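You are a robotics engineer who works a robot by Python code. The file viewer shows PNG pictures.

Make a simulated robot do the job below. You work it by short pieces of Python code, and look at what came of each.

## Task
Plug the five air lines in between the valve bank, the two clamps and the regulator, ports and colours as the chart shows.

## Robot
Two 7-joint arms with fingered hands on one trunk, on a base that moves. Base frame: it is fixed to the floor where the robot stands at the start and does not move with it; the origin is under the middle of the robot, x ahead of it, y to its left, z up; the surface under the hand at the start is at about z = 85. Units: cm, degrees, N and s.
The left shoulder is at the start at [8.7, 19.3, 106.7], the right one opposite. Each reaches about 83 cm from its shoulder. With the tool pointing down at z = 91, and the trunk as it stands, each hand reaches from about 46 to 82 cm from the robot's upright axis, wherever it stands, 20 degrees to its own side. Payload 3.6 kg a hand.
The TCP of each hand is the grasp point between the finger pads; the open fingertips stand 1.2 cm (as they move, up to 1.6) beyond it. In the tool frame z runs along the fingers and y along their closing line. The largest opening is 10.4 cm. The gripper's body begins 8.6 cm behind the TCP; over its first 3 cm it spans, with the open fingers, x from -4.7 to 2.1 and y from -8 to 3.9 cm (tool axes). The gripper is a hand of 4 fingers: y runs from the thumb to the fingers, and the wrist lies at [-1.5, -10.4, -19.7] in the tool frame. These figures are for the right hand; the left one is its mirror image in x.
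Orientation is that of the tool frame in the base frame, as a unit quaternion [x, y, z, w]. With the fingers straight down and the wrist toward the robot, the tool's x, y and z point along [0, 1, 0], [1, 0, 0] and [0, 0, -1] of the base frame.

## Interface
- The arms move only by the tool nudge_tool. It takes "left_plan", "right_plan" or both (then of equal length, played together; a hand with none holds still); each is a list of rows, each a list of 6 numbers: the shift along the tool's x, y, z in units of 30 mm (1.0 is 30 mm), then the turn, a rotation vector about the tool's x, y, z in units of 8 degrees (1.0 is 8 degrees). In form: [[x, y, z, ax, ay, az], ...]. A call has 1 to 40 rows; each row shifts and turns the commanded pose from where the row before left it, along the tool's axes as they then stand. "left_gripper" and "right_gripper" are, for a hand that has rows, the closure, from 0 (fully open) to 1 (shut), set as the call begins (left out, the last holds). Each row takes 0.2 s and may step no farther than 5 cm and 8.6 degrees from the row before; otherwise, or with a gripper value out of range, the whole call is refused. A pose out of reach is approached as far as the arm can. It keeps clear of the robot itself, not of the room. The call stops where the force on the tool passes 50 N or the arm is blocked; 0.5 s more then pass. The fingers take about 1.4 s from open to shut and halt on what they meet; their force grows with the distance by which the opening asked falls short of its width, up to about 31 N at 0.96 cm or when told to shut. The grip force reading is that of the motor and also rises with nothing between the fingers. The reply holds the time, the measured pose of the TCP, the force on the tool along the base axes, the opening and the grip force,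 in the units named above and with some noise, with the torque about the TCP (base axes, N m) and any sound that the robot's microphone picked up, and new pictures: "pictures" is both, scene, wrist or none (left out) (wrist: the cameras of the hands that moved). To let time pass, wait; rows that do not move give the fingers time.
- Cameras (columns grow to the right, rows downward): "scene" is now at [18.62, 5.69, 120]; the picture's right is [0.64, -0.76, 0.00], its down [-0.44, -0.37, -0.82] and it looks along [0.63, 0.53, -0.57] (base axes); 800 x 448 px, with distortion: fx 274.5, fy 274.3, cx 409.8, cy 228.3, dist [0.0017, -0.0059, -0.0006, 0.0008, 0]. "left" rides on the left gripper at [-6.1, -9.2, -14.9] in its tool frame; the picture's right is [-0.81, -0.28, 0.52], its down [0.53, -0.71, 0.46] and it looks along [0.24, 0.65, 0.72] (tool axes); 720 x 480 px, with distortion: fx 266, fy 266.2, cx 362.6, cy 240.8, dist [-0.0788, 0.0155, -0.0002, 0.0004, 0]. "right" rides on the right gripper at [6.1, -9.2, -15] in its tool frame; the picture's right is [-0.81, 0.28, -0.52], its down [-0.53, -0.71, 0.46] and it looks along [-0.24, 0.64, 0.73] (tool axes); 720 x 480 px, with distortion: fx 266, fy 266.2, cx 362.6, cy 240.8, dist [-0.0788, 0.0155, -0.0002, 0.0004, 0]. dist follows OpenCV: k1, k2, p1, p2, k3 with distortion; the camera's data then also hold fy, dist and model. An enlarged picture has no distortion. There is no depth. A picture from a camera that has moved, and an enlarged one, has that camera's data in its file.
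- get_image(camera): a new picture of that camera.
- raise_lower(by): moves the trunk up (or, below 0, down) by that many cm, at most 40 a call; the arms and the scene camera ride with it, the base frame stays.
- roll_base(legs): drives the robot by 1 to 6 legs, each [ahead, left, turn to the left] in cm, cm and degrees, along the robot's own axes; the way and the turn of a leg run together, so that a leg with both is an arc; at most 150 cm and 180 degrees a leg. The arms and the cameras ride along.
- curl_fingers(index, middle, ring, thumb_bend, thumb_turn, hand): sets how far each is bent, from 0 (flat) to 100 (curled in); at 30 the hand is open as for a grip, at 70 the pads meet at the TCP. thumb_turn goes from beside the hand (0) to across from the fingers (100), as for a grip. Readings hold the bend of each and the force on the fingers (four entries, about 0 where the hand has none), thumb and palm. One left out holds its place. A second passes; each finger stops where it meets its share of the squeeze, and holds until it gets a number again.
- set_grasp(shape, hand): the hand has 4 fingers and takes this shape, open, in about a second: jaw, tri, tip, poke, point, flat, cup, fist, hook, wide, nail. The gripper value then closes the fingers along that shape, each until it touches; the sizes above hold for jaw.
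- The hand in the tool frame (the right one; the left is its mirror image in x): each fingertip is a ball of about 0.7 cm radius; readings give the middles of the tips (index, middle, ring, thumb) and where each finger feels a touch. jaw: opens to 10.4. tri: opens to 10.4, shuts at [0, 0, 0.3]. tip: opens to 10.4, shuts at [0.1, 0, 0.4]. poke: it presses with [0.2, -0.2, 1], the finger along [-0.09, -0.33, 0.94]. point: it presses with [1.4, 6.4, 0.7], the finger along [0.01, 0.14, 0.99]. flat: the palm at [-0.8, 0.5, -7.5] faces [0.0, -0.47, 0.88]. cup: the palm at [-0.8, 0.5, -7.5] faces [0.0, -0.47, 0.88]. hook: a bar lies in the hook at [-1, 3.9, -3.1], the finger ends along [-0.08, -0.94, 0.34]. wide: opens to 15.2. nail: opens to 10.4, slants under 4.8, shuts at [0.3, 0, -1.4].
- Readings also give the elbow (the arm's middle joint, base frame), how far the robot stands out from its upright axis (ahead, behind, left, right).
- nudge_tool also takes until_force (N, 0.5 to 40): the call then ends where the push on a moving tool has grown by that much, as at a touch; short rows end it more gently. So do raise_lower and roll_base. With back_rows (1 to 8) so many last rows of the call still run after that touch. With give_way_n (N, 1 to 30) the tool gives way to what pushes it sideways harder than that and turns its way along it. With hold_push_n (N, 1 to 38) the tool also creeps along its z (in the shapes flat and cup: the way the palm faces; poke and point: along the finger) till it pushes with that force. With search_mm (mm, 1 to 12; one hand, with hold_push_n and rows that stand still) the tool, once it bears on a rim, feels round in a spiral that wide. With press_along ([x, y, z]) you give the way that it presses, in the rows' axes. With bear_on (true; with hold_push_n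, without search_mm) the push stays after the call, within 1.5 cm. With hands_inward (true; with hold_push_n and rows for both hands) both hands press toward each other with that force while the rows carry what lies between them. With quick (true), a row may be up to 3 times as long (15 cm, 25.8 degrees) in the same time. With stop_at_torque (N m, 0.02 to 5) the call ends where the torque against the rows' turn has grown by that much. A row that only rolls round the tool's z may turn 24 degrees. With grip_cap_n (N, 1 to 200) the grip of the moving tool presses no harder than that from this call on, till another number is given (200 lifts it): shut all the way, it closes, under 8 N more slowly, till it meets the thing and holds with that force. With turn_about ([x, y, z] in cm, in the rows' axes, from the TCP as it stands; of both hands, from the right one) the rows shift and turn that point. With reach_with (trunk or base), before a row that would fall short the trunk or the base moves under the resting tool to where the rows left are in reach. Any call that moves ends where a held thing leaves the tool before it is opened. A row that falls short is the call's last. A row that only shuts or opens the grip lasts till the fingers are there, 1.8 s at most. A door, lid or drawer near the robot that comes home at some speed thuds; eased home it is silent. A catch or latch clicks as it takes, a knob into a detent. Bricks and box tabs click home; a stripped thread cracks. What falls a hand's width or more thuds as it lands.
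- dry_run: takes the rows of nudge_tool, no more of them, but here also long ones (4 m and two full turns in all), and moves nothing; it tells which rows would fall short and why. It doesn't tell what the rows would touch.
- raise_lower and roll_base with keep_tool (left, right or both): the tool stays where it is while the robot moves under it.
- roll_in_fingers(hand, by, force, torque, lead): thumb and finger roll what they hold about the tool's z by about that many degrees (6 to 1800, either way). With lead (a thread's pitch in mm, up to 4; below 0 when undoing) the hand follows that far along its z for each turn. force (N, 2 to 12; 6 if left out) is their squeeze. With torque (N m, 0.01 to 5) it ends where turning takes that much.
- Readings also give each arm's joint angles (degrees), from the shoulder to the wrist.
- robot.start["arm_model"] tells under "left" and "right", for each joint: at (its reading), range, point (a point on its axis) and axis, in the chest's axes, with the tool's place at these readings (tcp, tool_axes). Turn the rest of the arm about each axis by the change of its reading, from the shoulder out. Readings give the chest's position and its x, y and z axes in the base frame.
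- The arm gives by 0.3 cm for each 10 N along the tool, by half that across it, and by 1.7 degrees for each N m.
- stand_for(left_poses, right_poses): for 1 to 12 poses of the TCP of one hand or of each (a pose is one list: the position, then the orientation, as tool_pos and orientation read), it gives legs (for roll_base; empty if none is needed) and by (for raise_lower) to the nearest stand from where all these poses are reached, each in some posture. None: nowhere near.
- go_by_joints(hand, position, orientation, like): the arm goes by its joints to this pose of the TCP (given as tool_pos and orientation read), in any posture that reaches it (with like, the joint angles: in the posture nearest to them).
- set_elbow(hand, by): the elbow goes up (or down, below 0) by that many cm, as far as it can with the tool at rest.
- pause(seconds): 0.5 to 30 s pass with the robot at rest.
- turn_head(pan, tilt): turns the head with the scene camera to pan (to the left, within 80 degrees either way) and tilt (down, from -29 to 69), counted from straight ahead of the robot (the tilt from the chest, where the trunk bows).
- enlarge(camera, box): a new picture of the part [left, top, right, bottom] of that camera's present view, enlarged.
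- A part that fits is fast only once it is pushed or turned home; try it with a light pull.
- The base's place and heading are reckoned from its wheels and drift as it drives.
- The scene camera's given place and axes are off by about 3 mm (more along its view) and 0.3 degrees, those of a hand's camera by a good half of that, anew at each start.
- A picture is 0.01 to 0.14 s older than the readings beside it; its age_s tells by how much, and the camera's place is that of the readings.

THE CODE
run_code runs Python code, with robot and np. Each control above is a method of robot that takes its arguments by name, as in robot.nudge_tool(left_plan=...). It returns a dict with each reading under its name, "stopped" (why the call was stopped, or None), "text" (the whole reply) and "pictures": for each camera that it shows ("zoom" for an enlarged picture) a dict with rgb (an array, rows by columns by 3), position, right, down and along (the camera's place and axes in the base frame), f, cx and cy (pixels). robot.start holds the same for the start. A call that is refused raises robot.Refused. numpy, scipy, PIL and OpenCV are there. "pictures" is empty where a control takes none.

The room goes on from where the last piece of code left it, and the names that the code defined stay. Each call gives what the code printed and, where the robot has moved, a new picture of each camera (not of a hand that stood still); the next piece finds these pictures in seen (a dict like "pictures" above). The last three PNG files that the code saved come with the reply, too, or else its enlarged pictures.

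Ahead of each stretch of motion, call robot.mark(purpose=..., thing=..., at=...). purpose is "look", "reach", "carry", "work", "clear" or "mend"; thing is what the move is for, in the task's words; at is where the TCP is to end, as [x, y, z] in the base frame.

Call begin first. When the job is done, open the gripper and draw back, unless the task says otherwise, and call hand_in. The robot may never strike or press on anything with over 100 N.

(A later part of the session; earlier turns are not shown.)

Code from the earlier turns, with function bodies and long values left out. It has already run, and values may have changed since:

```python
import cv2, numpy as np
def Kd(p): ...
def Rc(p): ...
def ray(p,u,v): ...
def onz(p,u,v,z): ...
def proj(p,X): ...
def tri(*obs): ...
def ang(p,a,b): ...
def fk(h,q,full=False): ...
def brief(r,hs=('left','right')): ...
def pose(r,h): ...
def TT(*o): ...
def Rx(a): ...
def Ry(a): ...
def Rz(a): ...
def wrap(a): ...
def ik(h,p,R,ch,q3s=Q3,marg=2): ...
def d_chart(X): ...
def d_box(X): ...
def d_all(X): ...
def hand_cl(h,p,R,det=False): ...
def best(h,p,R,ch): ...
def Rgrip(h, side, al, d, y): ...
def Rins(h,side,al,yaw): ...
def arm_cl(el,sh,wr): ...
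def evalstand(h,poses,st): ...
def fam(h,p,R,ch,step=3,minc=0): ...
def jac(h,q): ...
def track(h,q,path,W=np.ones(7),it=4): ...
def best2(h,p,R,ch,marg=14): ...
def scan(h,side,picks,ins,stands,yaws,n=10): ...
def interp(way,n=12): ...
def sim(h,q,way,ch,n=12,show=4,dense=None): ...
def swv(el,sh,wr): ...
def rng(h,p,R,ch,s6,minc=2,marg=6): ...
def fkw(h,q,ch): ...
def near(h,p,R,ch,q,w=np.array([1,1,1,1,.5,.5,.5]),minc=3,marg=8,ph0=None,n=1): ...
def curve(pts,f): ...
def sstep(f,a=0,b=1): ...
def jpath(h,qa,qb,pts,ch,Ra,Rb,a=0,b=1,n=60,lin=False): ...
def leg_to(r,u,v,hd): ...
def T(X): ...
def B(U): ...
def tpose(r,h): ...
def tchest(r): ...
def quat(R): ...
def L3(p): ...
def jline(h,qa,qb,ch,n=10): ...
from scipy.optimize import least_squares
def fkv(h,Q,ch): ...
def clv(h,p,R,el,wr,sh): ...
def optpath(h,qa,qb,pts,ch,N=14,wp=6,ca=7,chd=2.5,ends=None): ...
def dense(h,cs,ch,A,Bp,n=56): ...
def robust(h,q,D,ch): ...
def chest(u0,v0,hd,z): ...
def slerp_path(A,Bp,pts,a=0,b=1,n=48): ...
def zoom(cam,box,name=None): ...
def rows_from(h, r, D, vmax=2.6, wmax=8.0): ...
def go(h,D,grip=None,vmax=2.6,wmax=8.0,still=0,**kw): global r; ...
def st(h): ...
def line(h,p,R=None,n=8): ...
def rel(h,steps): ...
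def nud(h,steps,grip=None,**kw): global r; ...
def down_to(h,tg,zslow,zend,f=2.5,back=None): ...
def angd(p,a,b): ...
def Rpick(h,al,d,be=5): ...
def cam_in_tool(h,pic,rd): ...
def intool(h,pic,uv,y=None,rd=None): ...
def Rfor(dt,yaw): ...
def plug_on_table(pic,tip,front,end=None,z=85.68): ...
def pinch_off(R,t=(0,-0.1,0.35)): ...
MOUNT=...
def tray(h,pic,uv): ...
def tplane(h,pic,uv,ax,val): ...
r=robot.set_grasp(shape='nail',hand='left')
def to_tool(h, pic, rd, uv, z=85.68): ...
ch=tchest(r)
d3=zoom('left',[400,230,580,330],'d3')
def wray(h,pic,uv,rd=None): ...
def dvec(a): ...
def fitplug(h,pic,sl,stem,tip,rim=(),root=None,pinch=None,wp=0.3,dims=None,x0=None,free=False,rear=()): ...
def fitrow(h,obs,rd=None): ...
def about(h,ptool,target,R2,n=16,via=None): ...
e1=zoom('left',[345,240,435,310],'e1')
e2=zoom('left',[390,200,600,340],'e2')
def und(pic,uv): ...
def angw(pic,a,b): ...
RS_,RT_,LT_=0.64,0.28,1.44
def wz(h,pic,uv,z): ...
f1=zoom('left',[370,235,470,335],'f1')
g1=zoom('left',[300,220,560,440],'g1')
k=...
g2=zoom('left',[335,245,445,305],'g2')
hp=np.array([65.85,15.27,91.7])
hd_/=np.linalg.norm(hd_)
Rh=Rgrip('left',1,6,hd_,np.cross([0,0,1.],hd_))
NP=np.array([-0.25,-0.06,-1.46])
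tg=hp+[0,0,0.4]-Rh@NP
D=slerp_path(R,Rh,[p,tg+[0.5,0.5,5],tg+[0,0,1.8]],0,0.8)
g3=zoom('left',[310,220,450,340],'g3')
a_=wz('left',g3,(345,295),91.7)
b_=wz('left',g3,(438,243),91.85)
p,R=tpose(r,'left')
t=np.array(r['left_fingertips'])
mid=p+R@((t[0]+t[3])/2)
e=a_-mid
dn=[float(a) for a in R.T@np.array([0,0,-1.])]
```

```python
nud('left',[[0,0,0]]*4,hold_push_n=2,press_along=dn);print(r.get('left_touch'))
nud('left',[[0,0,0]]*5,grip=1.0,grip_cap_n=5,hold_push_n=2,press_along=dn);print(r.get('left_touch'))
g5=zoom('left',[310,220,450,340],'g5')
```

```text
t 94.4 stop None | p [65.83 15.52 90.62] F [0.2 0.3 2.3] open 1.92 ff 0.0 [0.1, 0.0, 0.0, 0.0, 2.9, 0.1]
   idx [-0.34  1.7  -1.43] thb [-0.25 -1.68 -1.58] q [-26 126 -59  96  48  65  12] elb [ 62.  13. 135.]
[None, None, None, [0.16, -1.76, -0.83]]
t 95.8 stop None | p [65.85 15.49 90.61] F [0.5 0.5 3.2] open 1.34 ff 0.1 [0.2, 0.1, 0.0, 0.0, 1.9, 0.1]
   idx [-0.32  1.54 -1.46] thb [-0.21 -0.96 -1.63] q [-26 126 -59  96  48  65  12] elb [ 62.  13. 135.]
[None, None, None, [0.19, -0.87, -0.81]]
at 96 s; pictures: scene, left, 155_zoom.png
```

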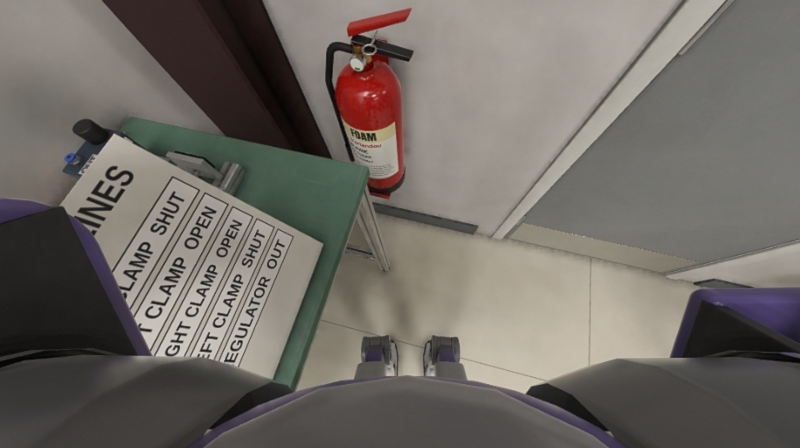

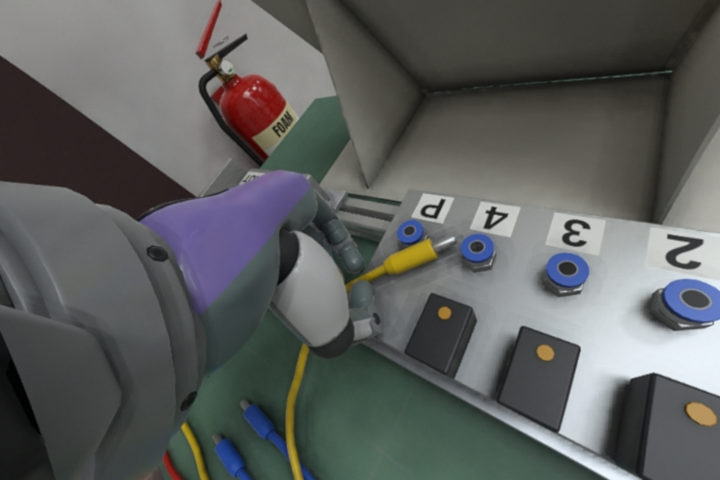

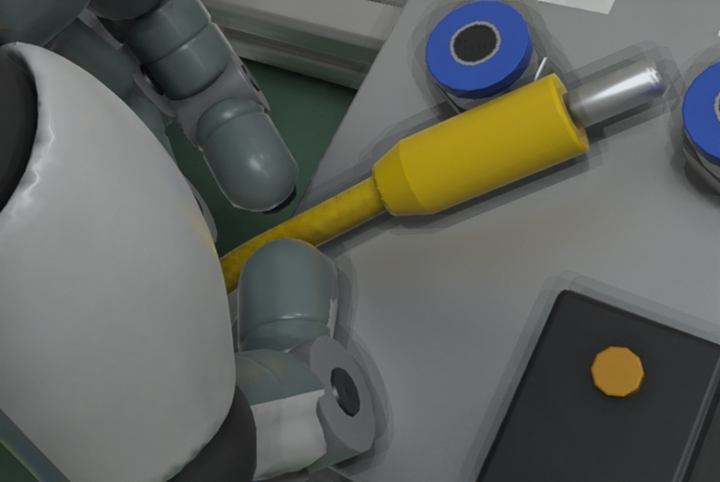

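```python
nud('left',[[0,0,0]]*6,grip=1.0,grip_cap_n=5,hold_push_n=1.5,press_along=dn);print(r.get('left_touch'))
g5=zoom('left',[310,220,450,340],'g5')
```

```text
t 97.5 stop None | p [65.69 15.43 90.72] F [-1.   0.3  6.1] open 0.35 ff 0.1 [3.9, 0.1, 0.1, 0.1, 2.5, 0.0]
   idx [-0.3   1.   -1.33] thb [-0.31 -0.79 -1.46] q [-26 126 -59  96  48  65  12] elb [ 62.  14. 135.]
[[-0.61, 1.0, -0.61], None, None, [0.13, -0.34, -0.8]]
at 98 s; pictures: scene, left, 158_zoom.png
```

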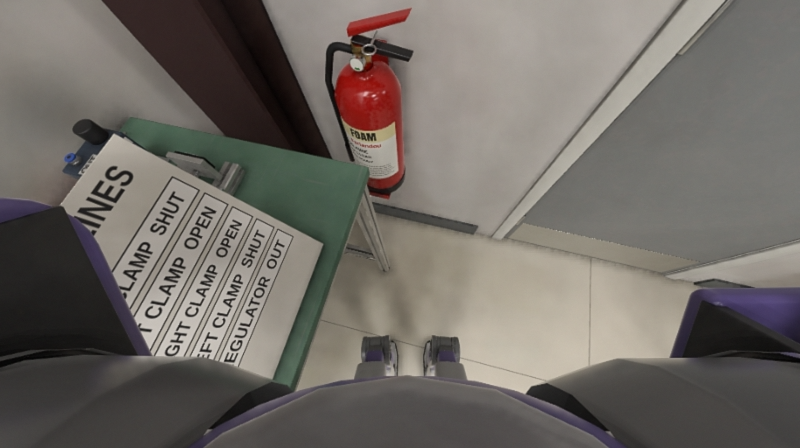

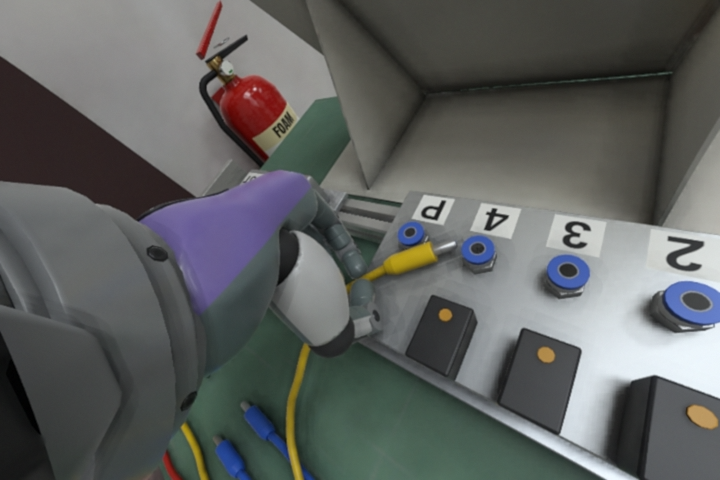

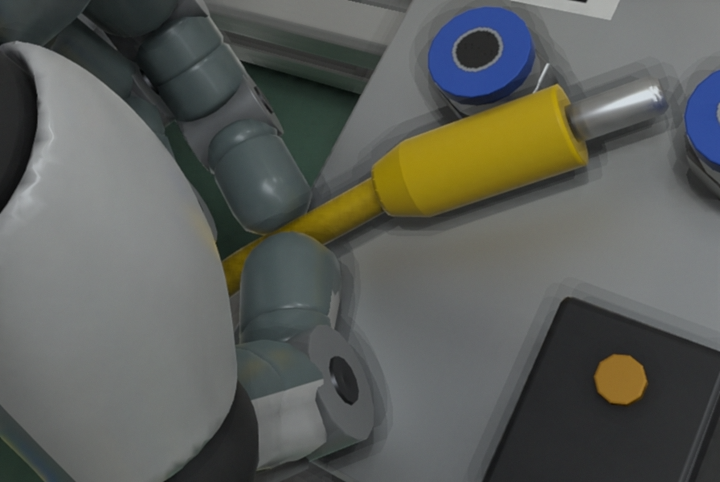

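```python
nud('left',[[0,0,0.05]]*2+[[0,0,0]]*4,grip=1.0,grip_cap_n=8);print(r.get('left_touch'))
g6=zoom('left',[310,220,450,340],'g6')
```

```text
t 99.2 stop None | p [65.72 15.44 90.73] F [-0.6 -1.6  3.6] open 0.08 ff 8.1 [3.6, 0.1, 0.0, 0.1, 0.0, 0.1]
   idx [-0.37  0.73 -1.31] thb [-0.31 -0.79 -1.46] q [-26 126 -59  96  48  65  12] elb [ 62.  14. 135.]
[[-0.37, 0.8, -0.61], None, None, None]
at 99 s; pictures: scene, 161_zoom.png
```

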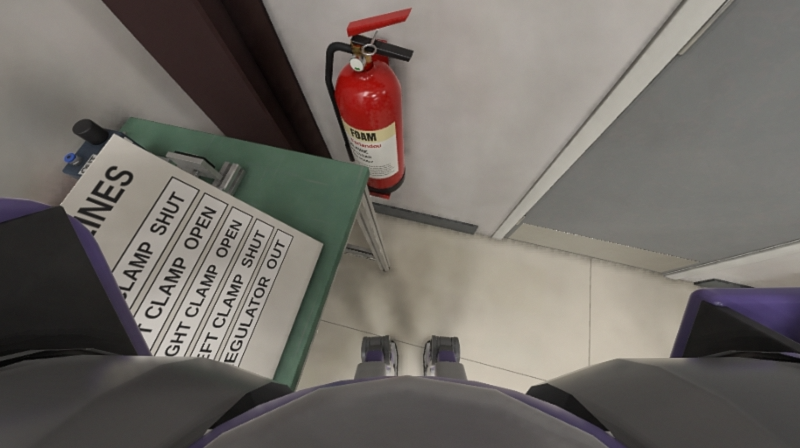

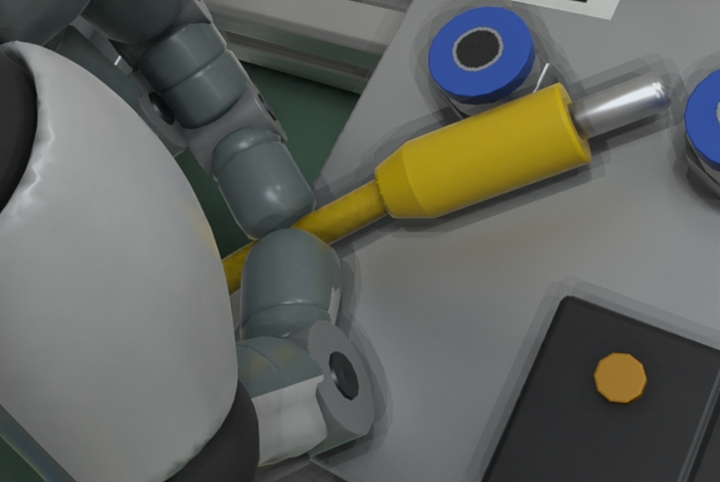

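```python
im=g2['rgb'].astype(float);yel=np.clip(((im[...,0]+im[...,1])/2-im[...,2])/((im[...,0]+im[...,1])/2+8),0,1)
from scipy import ndimage
mask=(yel>0.45)&(im[...,0]>im[...,1]*0.95)
big=ndimage.zoom(ndimage.gaussian_filter(mask.astype(float),1.0),3,order=1)>0.5
edt=ndimage.distance_transform_edt(big)/3
rg1={'left_tool_pos':None}
for x in(630,580,520,460,400,340,290,240,190,140,100):
    col=edt[:,x*3];y=col.argmax()/3;wpx=2*col.max()
    o,w=ray(g2,x,y);depth=1/wpx
    if x==630: k=((onz(g2,x,y,91.8)-o)@g2['along'])*wpx;print('dia',k/g2['f'])
    X=o+w*(k/wpx)/(w@g2['along']);print(x,round(y),round(wpx,1),T(X))
```

```text
dia 0.5649284402820157
630 240 36.8 [64.52 16.49 91.8 ]
580 231 36.3 [65.13 16.01 91.8 ]
520 217 36.3 [65.9  15.59 92.18]
460 207 34.9 [66.63 14.67 91.63]
400 206 34.2 [67.51 14.11 91.45]
340 215 33.7 [68.48 13.73 91.29]
290 226 33.7 [69.32 13.63 91.44]
240 240 33.1 [70.22 13.27 91.08]
190 261 31.9 [71.26 12.69 90.2 ]
140 293 31.6 [72.34 12.69 89.87]
100 324 31.1 [73.3  12.65 89.36]
at 99 s; pictures: none, as the robot has not moved
```

```python
hp=np.array([69.5,13.5,91.1]);hd_=np.array([-0.97,0.22,0]);hd_/=np.linalg.norm(hd_)
Rh=Rgrip('left',1,0,hd_,np.cross([0,0,1.],hd_));tg=hp+[0,0,0.15]-Rh@NP
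print(np.round(hand_cl('left',tg,Rh,True),1))
p,R=tpose(r,'left')
D=slerp_path(R,Rh,[p,p+[0.2,0,1.5],tg+[-0.3,0,2.3],tg+[0,0,1.2],tg],0.1,0.7);robust('left',np.array(r['left_joint angles']),D,ch)
robot.mark(purpose='mend',thing='yellow air line (take it up from the bank)',at=L3(tg))
go('left',D,grip=0.8,vmax=1.0,wmax=7)
g7=zoom('left',[310,220,450,340],'g7')
```

```text
[ 9.6 12.5  9.9 11.5  7.2  5.6  5.   4.6  3.5  1.3  3.7  2.   4.7  4.1  3.5  2.3]
  end [-18 123 -64 100  70  56  16] [ 62.  16. 135.] min arm 11.6 hand 0.3 maxerr [0. 0.]
  end [-24 125 -62 100  74  60  14] [ 62.  15. 135.] min arm 11.4 hand 0.3 maxerr [0. 0.]
  end [-11 121 -66 100  65  52  18] [ 62.  18. 136.] min arm 11.6 hand 0.3 maxerr [0. 0.]
t 101.9 stop None | p [69.72 13.42 89.67] F [0.2 0.2 0.3] open 2.08 ff 0.1 [0.1, 0.1, 0.0, 0.0, 0.1, 0.1]
   idx [-0.17  1.8  -1.31] thb [-0.12 -1.77 -1.52] q [-18 122 -64  99  69  56  17] elb [ 62.  17. 135.]
at 102 s; pictures: scene, left, 164_zoom.png
```

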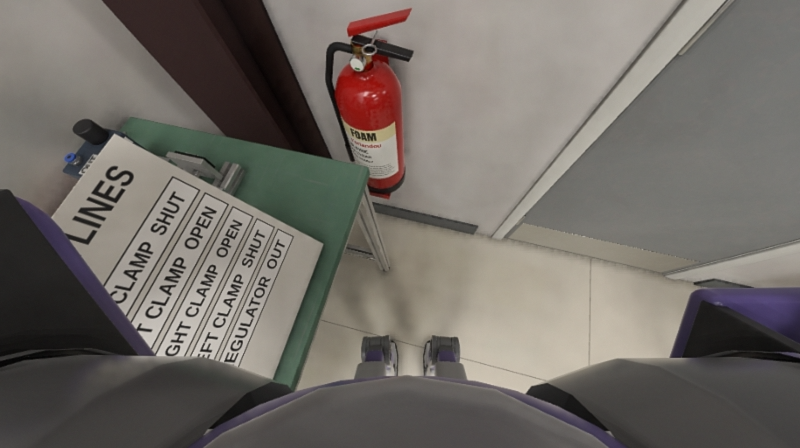

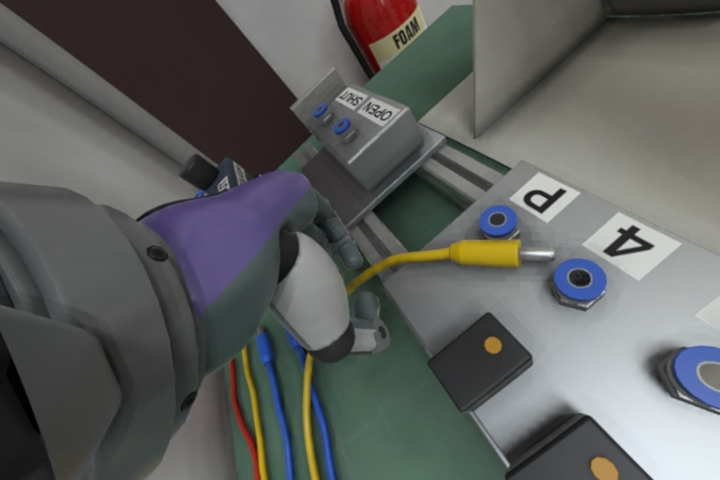

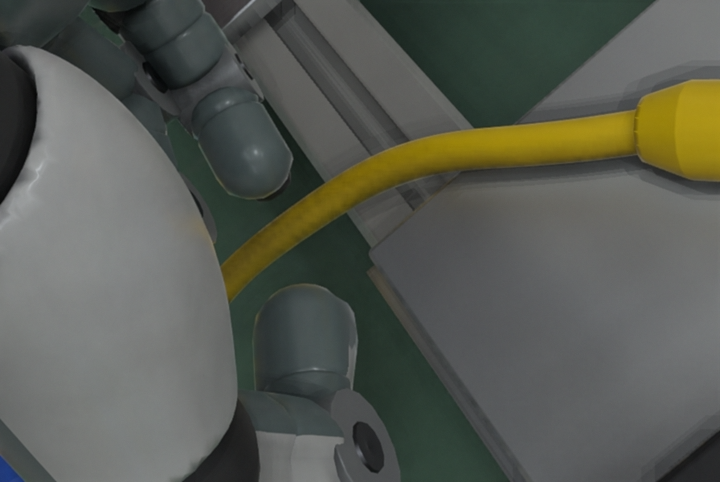

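```python
def widths(pic,xs,col='y'):
    im=pic['rgb'].astype(float);yel=np.clip(((im[...,0]+im[...,1])/2-im[...,2])/((im[...,0]+im[...,1])/2+8),0,1)
    mask=(yel>0.45)&(im[...,0]>im[...,1]*0.95)
    edt=ndimage.distance_transform_edt(ndimage.zoom(ndimage.gaussian_filter(mask.astype(float),1.0),3,order=1)>0.5)/3
    out=[]
    for x in xs:
        c=edt[:,x*3];y=c.argmax()/3;wpx=2*c.max();o,w=tray('left',pic,(x,y));ax=MOUNT['left'][1][2]
        out.append(o+w*(0.565*pic['f']/wpx)/(w@ax));print(x,round(y),round(wpx,1),out[-1])
    return out
o_=widths(g7,(260,280,300,330,380,450,600))
p,R=tpose(r,'left');print([p+R@x for x in o_])
```

```text
260 251 31.1 [0.56 1.18 0.02]
280 236 31.1 [0.12 1.27 0.09]
300 221 32.5 [-0.57  0.91 -0.51]
330 201 33.4 [-1.31  0.75 -0.78]
380 172 34.1 [-2.33  0.66 -0.83]
450 152 37.1 [-3.67 -0.2  -1.56]
600 137 41.2 [-5.69 -1.53 -1.94]
[array([70.  , 12.14, 89.65]), array([69.55, 12.15, 89.59]), array([68.96, 12.66, 90.18]), array([68.28, 12.98, 90.47]), array([67.31, 13.29, 90.52]), array([66.2 , 14.43, 91.26]), array([64.52, 16.18, 91.65])]
at 102 s; pictures: none, as the robot has not moved
```

```python
nud('left',[[0,-0.25,-0.4]])
nud('left',[[0,0,0]]*5,grip=1.0,grip_cap_n=8);print(r.get('left_touch'))
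g8=zoom('left',[310,220,450,340],'g8')
```

```text
t 102.6 stop None | p [69.68 13.15 89.35] F [ 0.  -0.4 -0.3] open 2.08 ff 0.2 [0.0, 0.0, 0.0, 0.0, 0.1, 0.0]
   idx [-0.17  1.8  -1.31] thb [-0.12 -1.77 -1.52] q [-18 122 -63  99  69  56  17] elb [ 63.  17. 135.]
t 104.9 stop None | p [69.66 13.15 89.38] F [ 0.5 -0.5  1.7] open 0.0 ff 8.4 [0.1, 0.1, 0.1, 0.0, 0.0, 0.0]
   idx [-0.41  0.47 -1.15] thb [-0.22 -0.97 -1.44] q [-18 122 -63  99  69  56  17] elb [ 63.  17. 135.]
None
at 105 s; pictures: scene, left, 168_zoom.png
```

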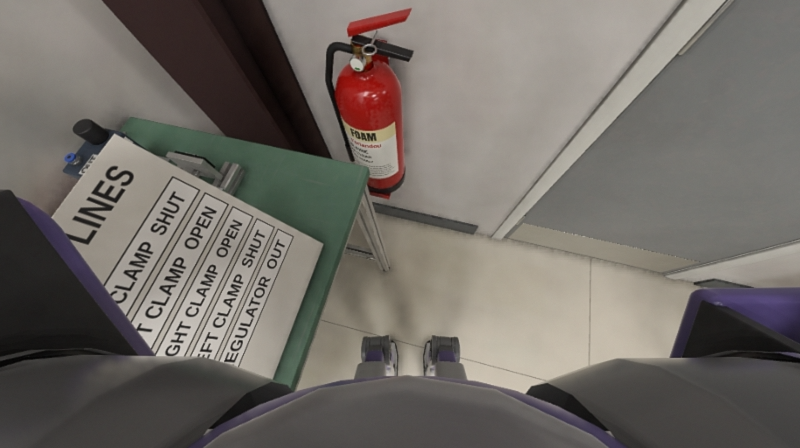

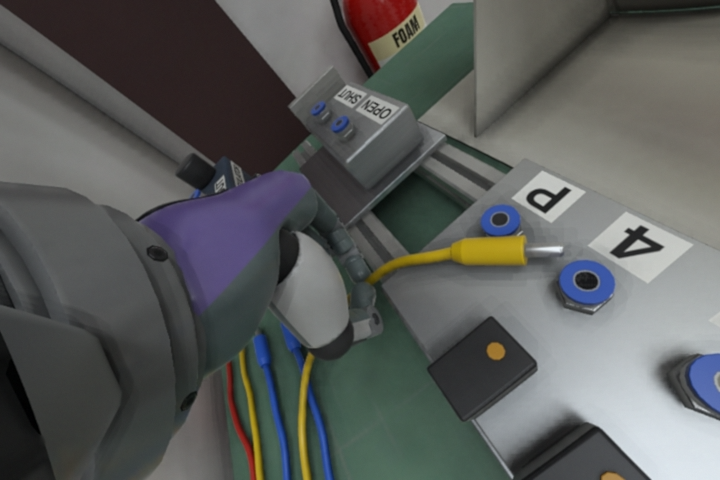

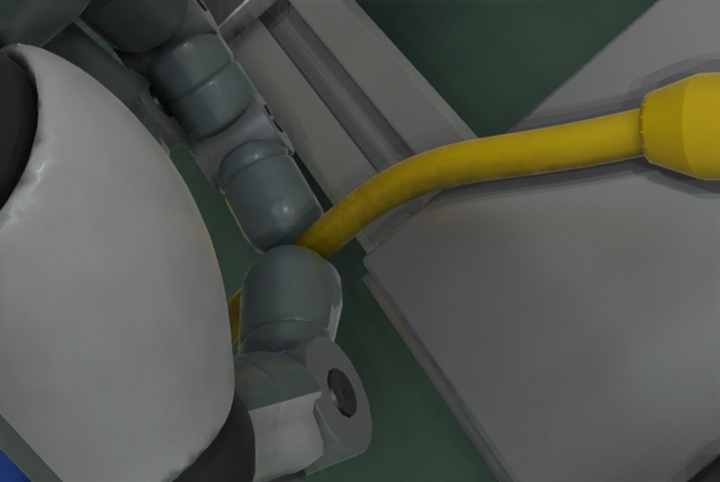

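```python
nud('left',[[0,0,0]],grip=0.76)
nud('left',[[0.2,-0.25,-0.9],[0.2,-0.15,-0.9],[0,0,-0.4]])
g9=zoom('left',[310,220,450,340],'g9');widths(g9,(260,280,300,330,380))
```

```text
t 105.9 stop None | p [69.68 13.15 89.37] F [-0.5  0.2  0.5] open 2.58 ff 0.0 [0.1, 0.0, 0.0, 0.0, 0.0, 0.0]
   idx [-0.21  2.02 -1.44] thb [-0.17 -2.1  -1.55] q [-18 122 -63  99  69  56  17] elb [ 63.  17. 135.]
t 107.0 stop None | p [70.08 12.79 87.06] F [-0.2 -0.1  0.4] open 2.57 ff 0.0 [0.0, 0.1, 0.0, 0.0, 0.0, 0.1]
   idx [-0.21  2.02 -1.44] thb [-0.19 -2.02 -1.47] q [-20 118 -59  95  67  53  18] elb [ 63.  18. 133.]
260 201 35.9 [-0.75  0.37 -2.33]
280 180 37.2 [-1.36  0.15 -2.77]
300 159 37.2 [-1.78  0.3  -2.76]
330 131 37.1 [-2.35  0.51 -2.66]
380 100 41.4 [-3.53 -0.4  -3.8 ]
at 107 s; pictures: scene, left, 172_zoom.png
```

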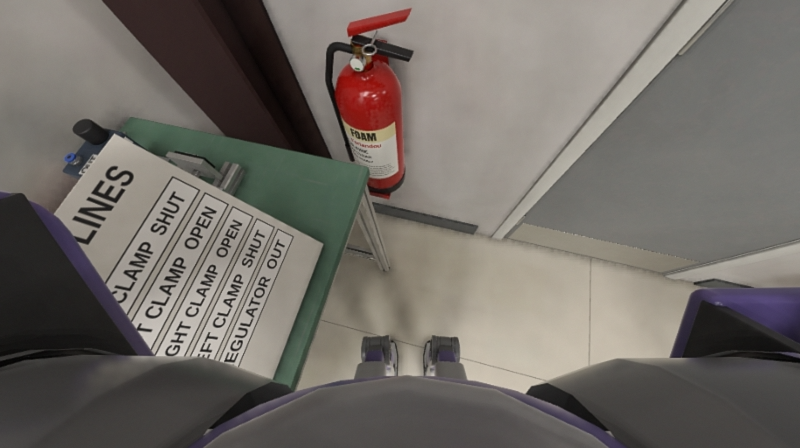

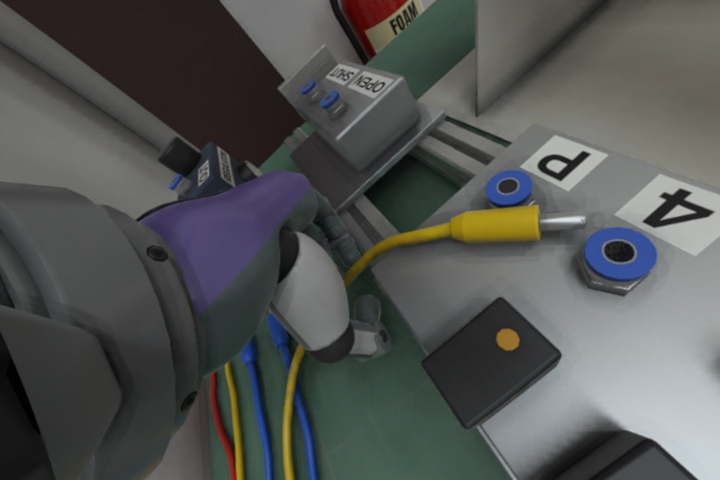

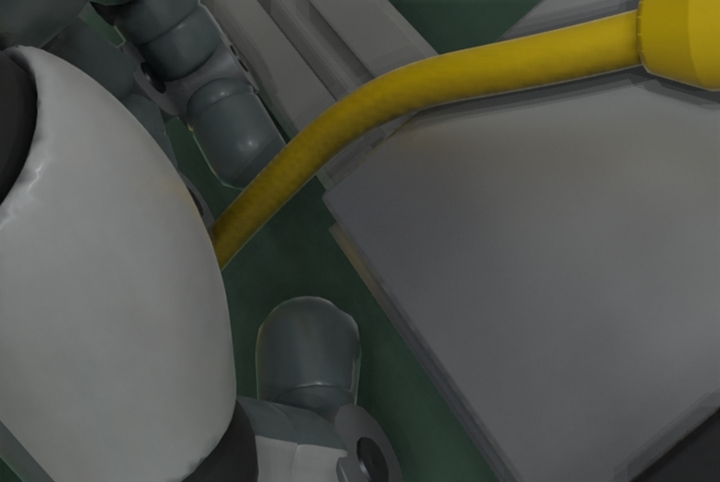

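```python
nud('left',[[0,0,0]]*3,grip=1.0,grip_cap_n=10);print(r.get('left_touch'),r['left_bend'])
h1=zoom('left',[310,220,450,340],'h1')
```

```text
t 109.1 stop None | p [70.09 12.78 87.07] F [-0.1  0.7  0.6] open 0.0 ff 6.8 [0.0, 0.1, 0.0, 0.0, 0.0, 0.0]
   idx [-0.38  0.42 -1.18] thb [-0.11 -0.66 -1.28] q [-20 118 -59  95  67  53  18] elb [ 63.  18. 133.]
None [76.0, 93.0, 95.0, 54.0, 100.0]
at 109 s; pictures: scene, left, 175_zoom.png
```

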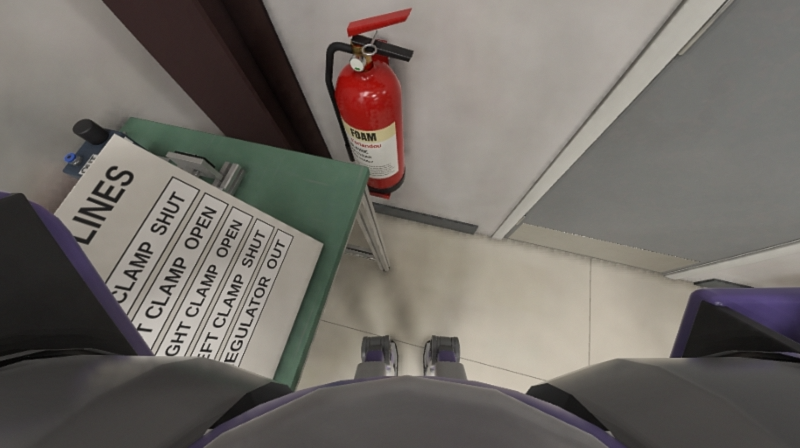

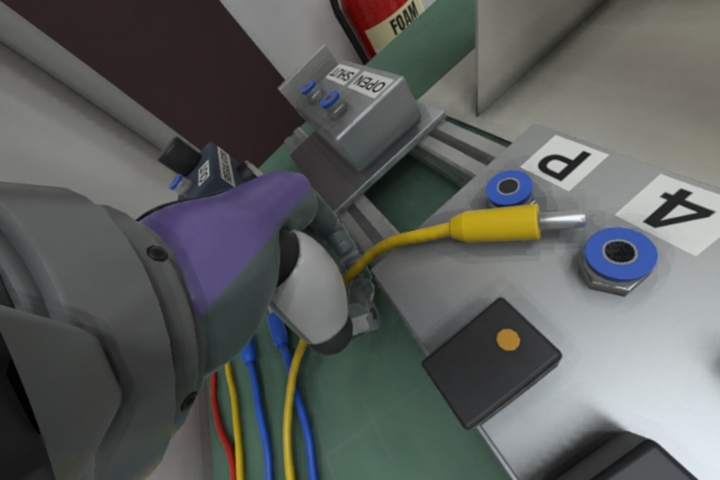

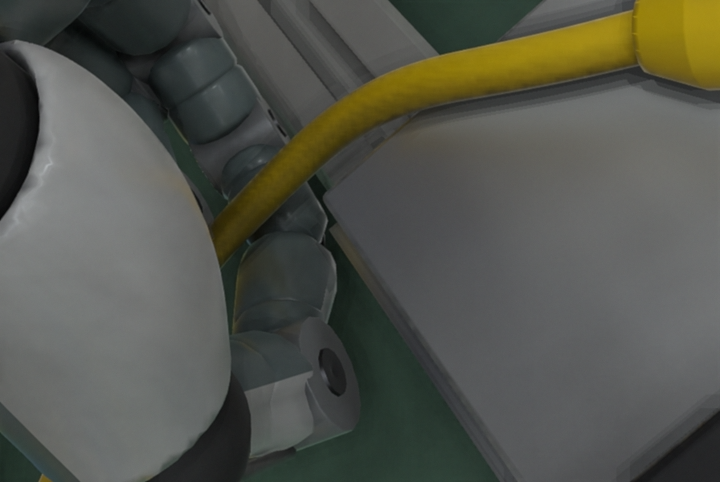

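```python
p,R=tpose(r,'left')
R2=Rgrip('left',1,15,[-0.5,-0.866,0],[0.866,-0.5,0]);tg=np.array([75,12.5,96.5])
D=slerp_path(R,R2,[p,p+[0.8,0,5],[72.5,12.5,96.5],tg],0.35,1);robust('left',np.array(r['left_joint angles']),D,ch)
robot.mark(purpose='mend',thing='yellow air line (lay its plug back on the table)',at=L3(tg))
go('left',D,vmax=1.3,wmax=6)
h2=zoom('left',[300,220,520,420],'h2')
```

```text
end [ -7 134 -73 115 109  45  54] [ 59.  16. 141.] min arm 10.8 hand -0.4 maxerr [0. 0.]
  end [-14 135 -72 115 111  50  56] [ 59.  14. 141.] min arm 10.8 hand -0.4 maxerr [0. 0.]
  end [  5 131 -76 115 107  37  50] [ 59.  20. 142.] min arm 10.8 hand -0.4 maxerr [0. 0.]
t 113.6 stop None | p [74.93 12.32 96.44] F [0.5 0.2 0. ] open 0.0 ff 9.2 [0.1, 0.0, 0.0, 0.0, 0.1, 0.1]
   idx [-0.45  0.31 -1.35] thb [-0.17 -0.56 -1.4 ] q [ -8 134 -73 114 110  45  54] elb [ 59.  16. 141.]
at 114 s; pictures: scene, left, 178_zoom.png
```

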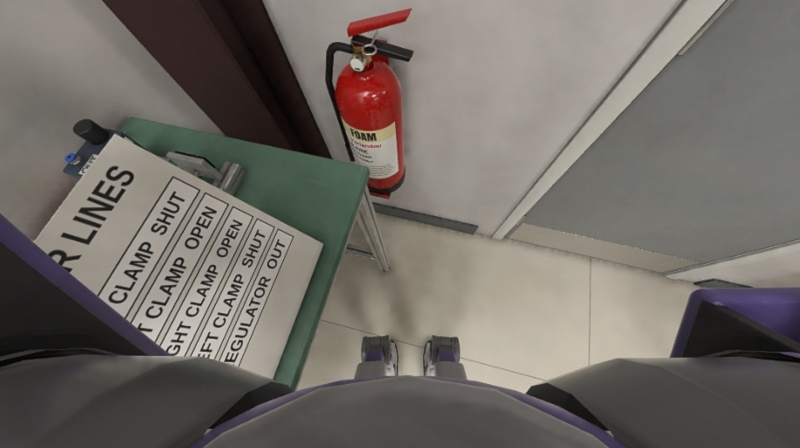

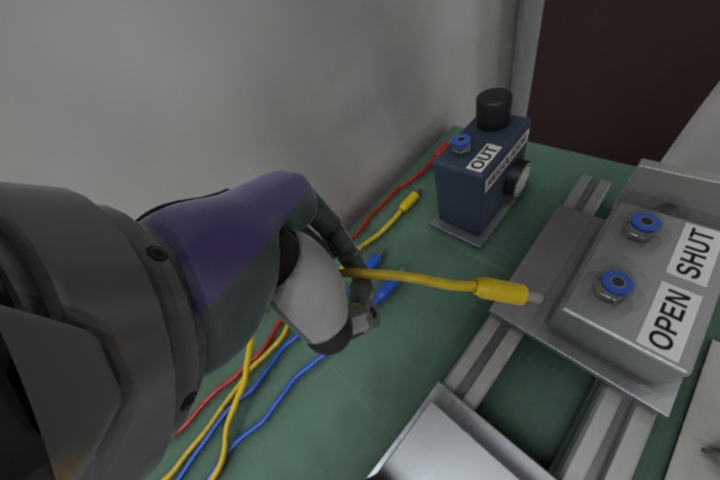

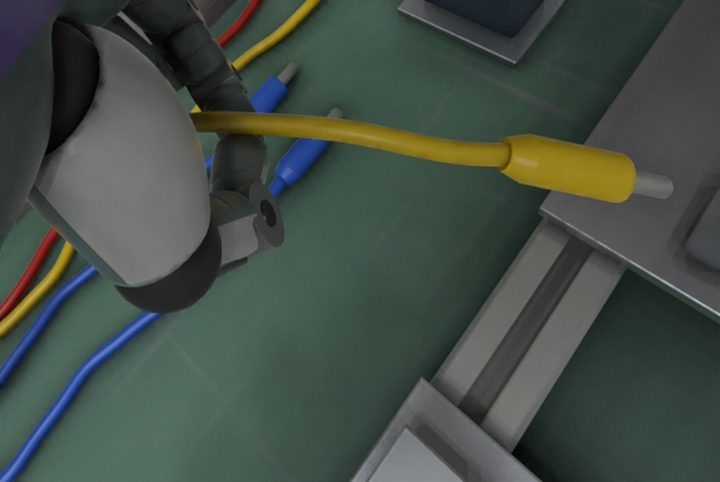

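```python
h3=zoom('left',[465,265,555,320],'h3')
```

```text
at 114 s; pictures: 180_zoom.png
```

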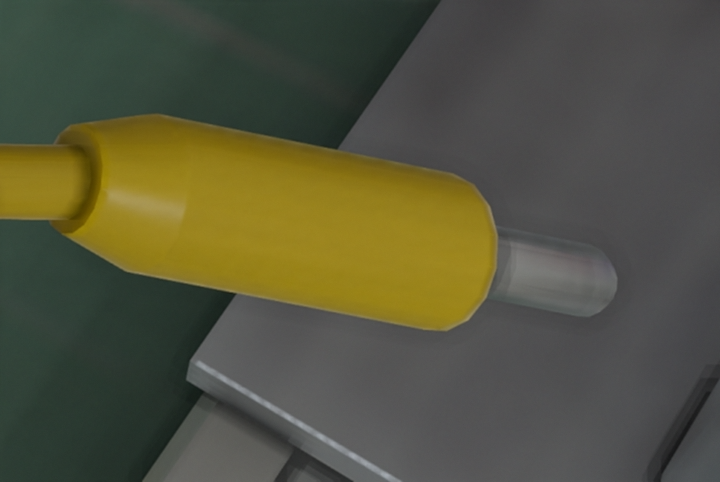

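```python
def fit2(h,pic,sl,stem,tip,rim=(),root=None,pinch=None,wp=0.1,toward=False,extra=(),quiet=False):
    # sl/stem: silhouette points; rim: points on the sleeve's front rim; toward: front face visible
    ref=np.mean(np.array(sl,float),0);o,w0=tray(h,pic,ref);wt=tray(h,pic,tip if tip is not None else np.mean(stem,0))[1]
    e1_=wt-w0*(wt@w0);e1_/=np.linalg.norm(e1_);e2_=np.cross(w0,e1_)
    def un(x): return x[:3],np.cos(x[3])*(np.cos(x[4])*e1_+np.sin(x[4])*e2_)+np.sin(x[3])*w0
    t=np.linspace(0,2*np.pi,1440)
    def res(x):
        C,d=un(x);o_=[]
        for pts,Rr in((sl,RS_),(stem,RT_)):
            for uv in pts:
                w=tray(h,pic,uv)[1];n=np.cross(w,d);n/=np.linalg.norm(n);o_.append(abs((C-o)@n)-Rr)
        a=np.cross(d,w0);a/=np.linalg.norm(a);b=np.cross(d,a)
        for uv,s_,Rr in[(uv,0,RS_-0.02) for uv in rim]+list(extra):
            w=tray(h,pic,uv)[1];X=C-s_*d+Rr*(np.outer(np.cos(t),a)+np.outer(np.sin(t),b))-o;o_.append(np.linalg.norm(X-np.outer(X@w,w),axis=1).min())
        for uv,X in((tip,C+LT_*d),(root,C)):
            if uv is not None:
                w=tray(h,pic,uv)[1];o_+=list(((X-o)-w*((X-o)@w))*0.6)
        if pinch is not None:
            e=np.array(pinch)-C;o_+=list((e-d*(e@d))*wp)
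        return np.array(o_)
    bst=None
    for g in((-0.15,-0.5) if toward else (0.15,0.5)):
        s=least_squares(res,np.r_[o+w0*17.5+e1_*1.0,g,0],x_scale=0.1,bounds=([-50]*3+[-1.3 if toward else 0,-1],[50]*3+[0 if toward else 1.3,1]))
        if bst is None or s.cost<bst.cost: bst=s
    C,d=un(bst.x);sx=1 if h=='left' else -1
    p,R=tpose(r,h)
    if not quiet: print('front',C,'d',d,'alpha %.1f yaw %.1f'%(np.degrees(np.arctan2(d[2],-sx*d[0])),np.degrees(np.arcsin(d[1]))),'rms %.3f'%np.sqrt(np.mean(bst.fun**2)),'| world dir',R@d,'tip',p+R@(C+LT_*d))
    return C,d
C,d=fit2('left',h3,[(165,115),(300,143),(455,174),(130,271),(280,302),(440,330)],[(505,230),(585,244),(495,301),(578,316)],(603,281),[(475,187),(497,235),(490,290),(465,322)],extra=[((190,160),2.55,RS_),((180,225),2.55,RS_)])
p,R=tpose(r,'left');print('rear',p+R@(C-3.3*d),'hook',p+R@np.array([-0.3,0,-2.2]))
```

```text
front [-8.42 -3.94  3.05] d [-0.67 -0.37  0.65] alpha 44.3 yaw -21.5 rms 0.011 | world dir [-0.72 -0.52 -0.46] tip [66.02  5.83 94.97]
rear [69.44  8.28 97.14] hook [75.07 12.55 98.64]
at 114 s; pictures: none, as the robot has not moved
```

```python
p,R=tpose(r,'left');R3=Rgrip('left',1,10,[-0.42,-0.907,0],[0.907,-0.42,0])
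tg=np.array([80.3,14.5,87.7])-R3@NP
D=slerp_path(R,R3,[p,[79.5,14,95],tg+[0,0,3],tg],0,0.7);robust('left',np.array(r['left_joint angles']),D,ch)
robot.mark(purpose='mend',thing='yellow air line (lay its plug back on the table)',at=L3(tg))
go('left',D,vmax=1.3,wmax=6)
h4=zoom('left',[300,220,520,420],'h4')
```

```text
end [-17 116 -59  97 122  36  43] [ 63.  19. 132.] min arm 10.3 hand 2.4 maxerr [0. 0.]
  end [-12 114 -61  97 121  34  41] [ 63.  20. 133.] min arm 10.4 hand 2.4 maxerr [0. 0.]
  end [-29 119 -55  97 123  42  49] [ 63.  16. 132.] min arm 10.0 hand 2.4 maxerr [0. 0.]
t 116.9 stop None | p [80.35 14.55 86.31] F [-0.4 -0.5  0.1] open 0.0 ff 9.6 [0.0, 0.1, 0.0, 0.0, 0.0, 0.0]
   idx [-0.45  0.31 -1.35] thb [-0.17 -0.56 -1.4 ] q [-18 115 -60  96 120  36  44] elb [ 63.  19. 132.]
at 117 s; pictures: scene, left, 182_zoom.png
```

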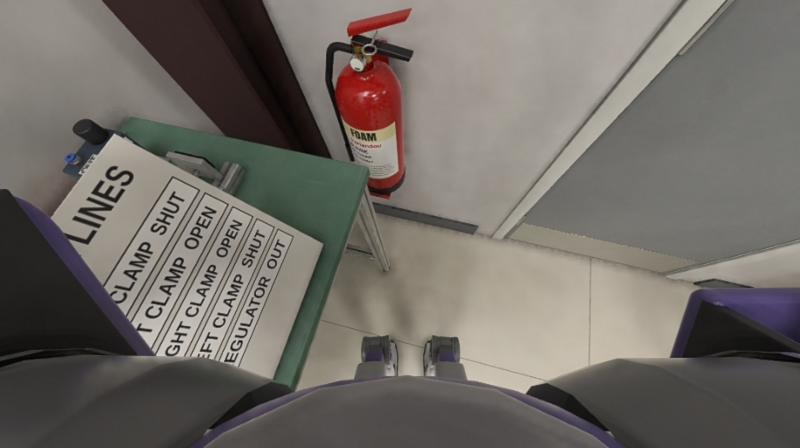

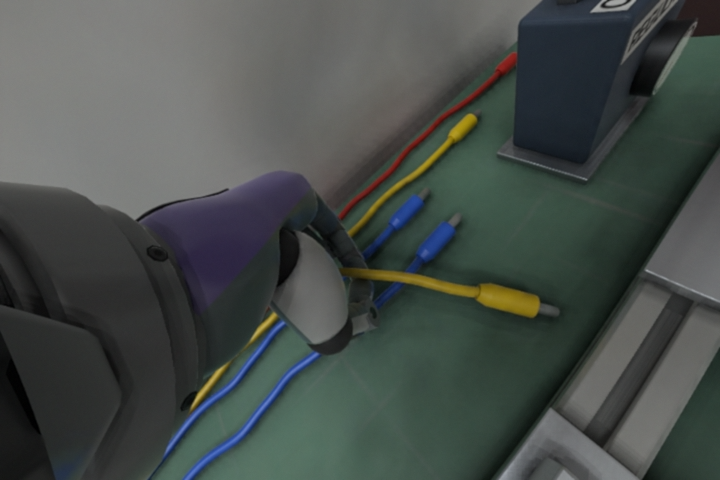

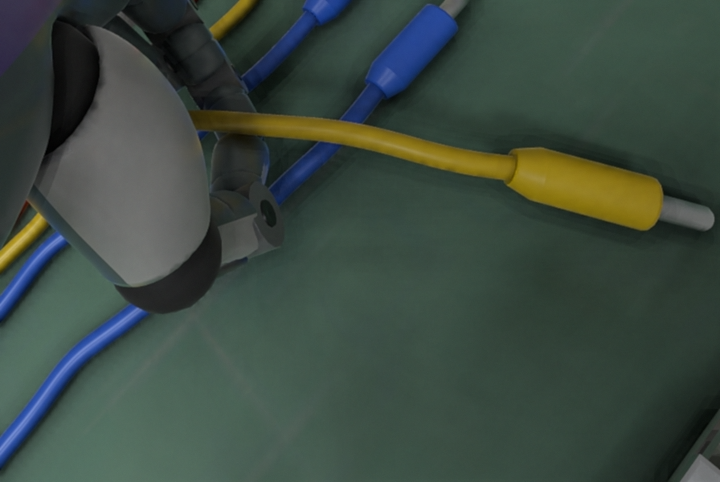

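```python
fr,dd=plug_on_table(h4,(712,217),(655,205),(510,167),z=85.75)
nud('left',[[0,0,0]]*2,grip=0.72)
h5=zoom('left',[300,220,580,420],'h5')
```

```text
tip [70.75  8.5  85.75] front [71.73  8.94 85.75] end [74.74 10.09 85.75] dir -158.2 len [1.08 4.3 ]
t 120.5 stop None | p [80.34 14.58 86.32] F [-0.4  0.2 -0.3] open 3.34 ff 0.1 [0.0, 0.1, 0.0, 0.2, 0.1, 0.0]
   idx [-0.23  2.54 -1.25] thb [-0.22 -2.14 -1.51] q [-18 115 -60  96 120  36  44] elb [ 63.  19. 132.]
at 121 s; pictures: scene, left, 185_zoom.png
```

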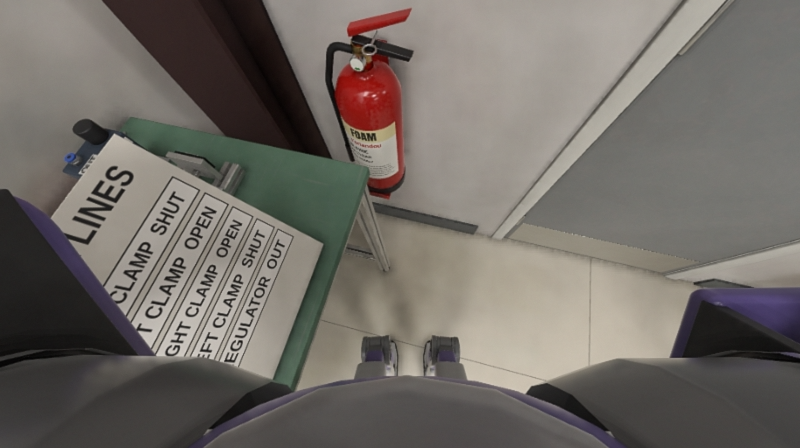

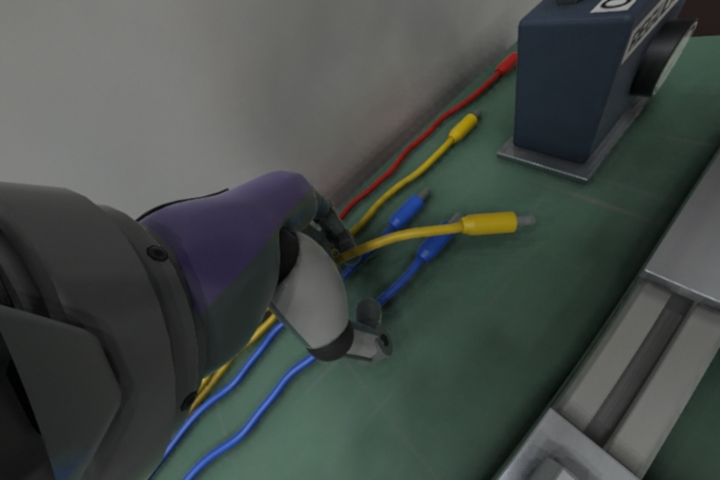

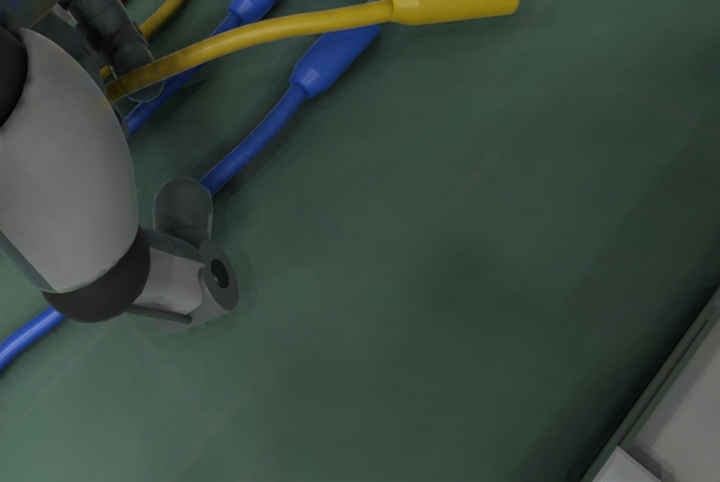

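```python
nud('left',[[0.2,-0.1,0.7],[0.2,-0.1,0.7],[0,0,0.5],[0,0,0]],grip=0.5)
h6=zoom('left',[300,160,580,360],'h6')
```

```text
t 122.3 stop None | p [80.7  14.39 88.16] F [-0.3 -0.4 -0.1] open 5.23 ff 0.1 [0.0, 0.0, 0.0, 0.0, 0.0, 0.0]
   idx [-0.06  3.41 -1.15] thb [-0.02 -3.41 -1.13] q [-16 118 -62  98 118  36  47] elb [ 63.  18. 134.]
at 122 s; pictures: scene, left, 188_zoom.png
```

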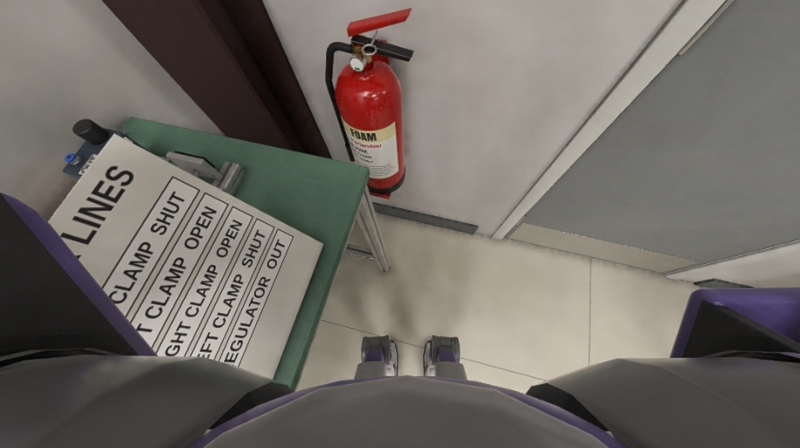

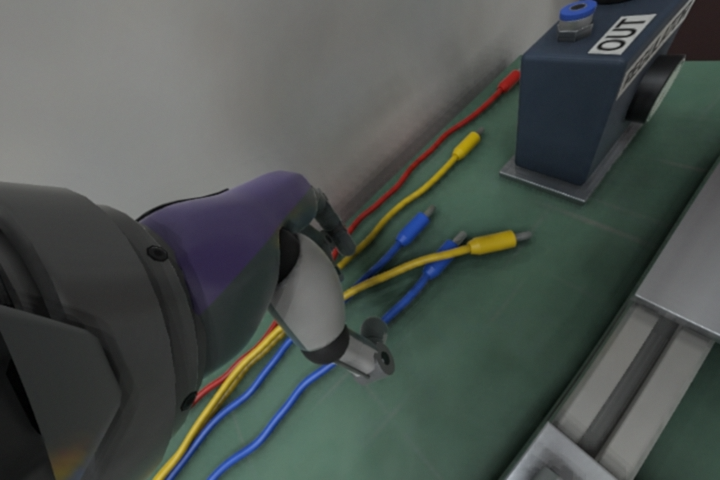

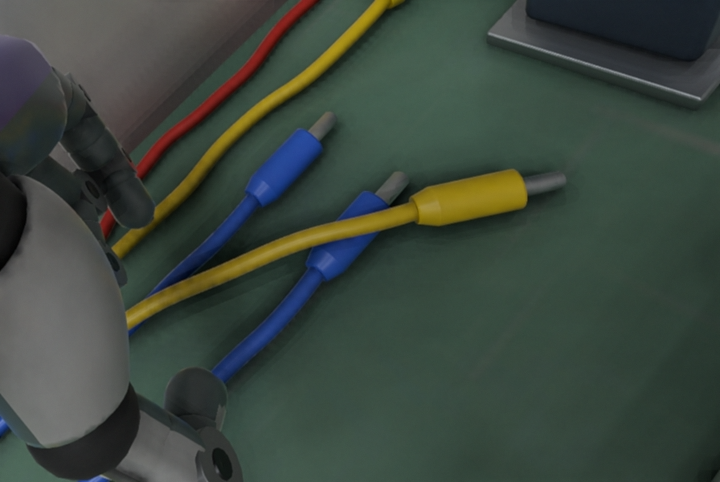

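```python
h7=zoom('left',[455,215,545,270],'h7')
```

```text
at 122 s; pictures: 190_zoom.png
```

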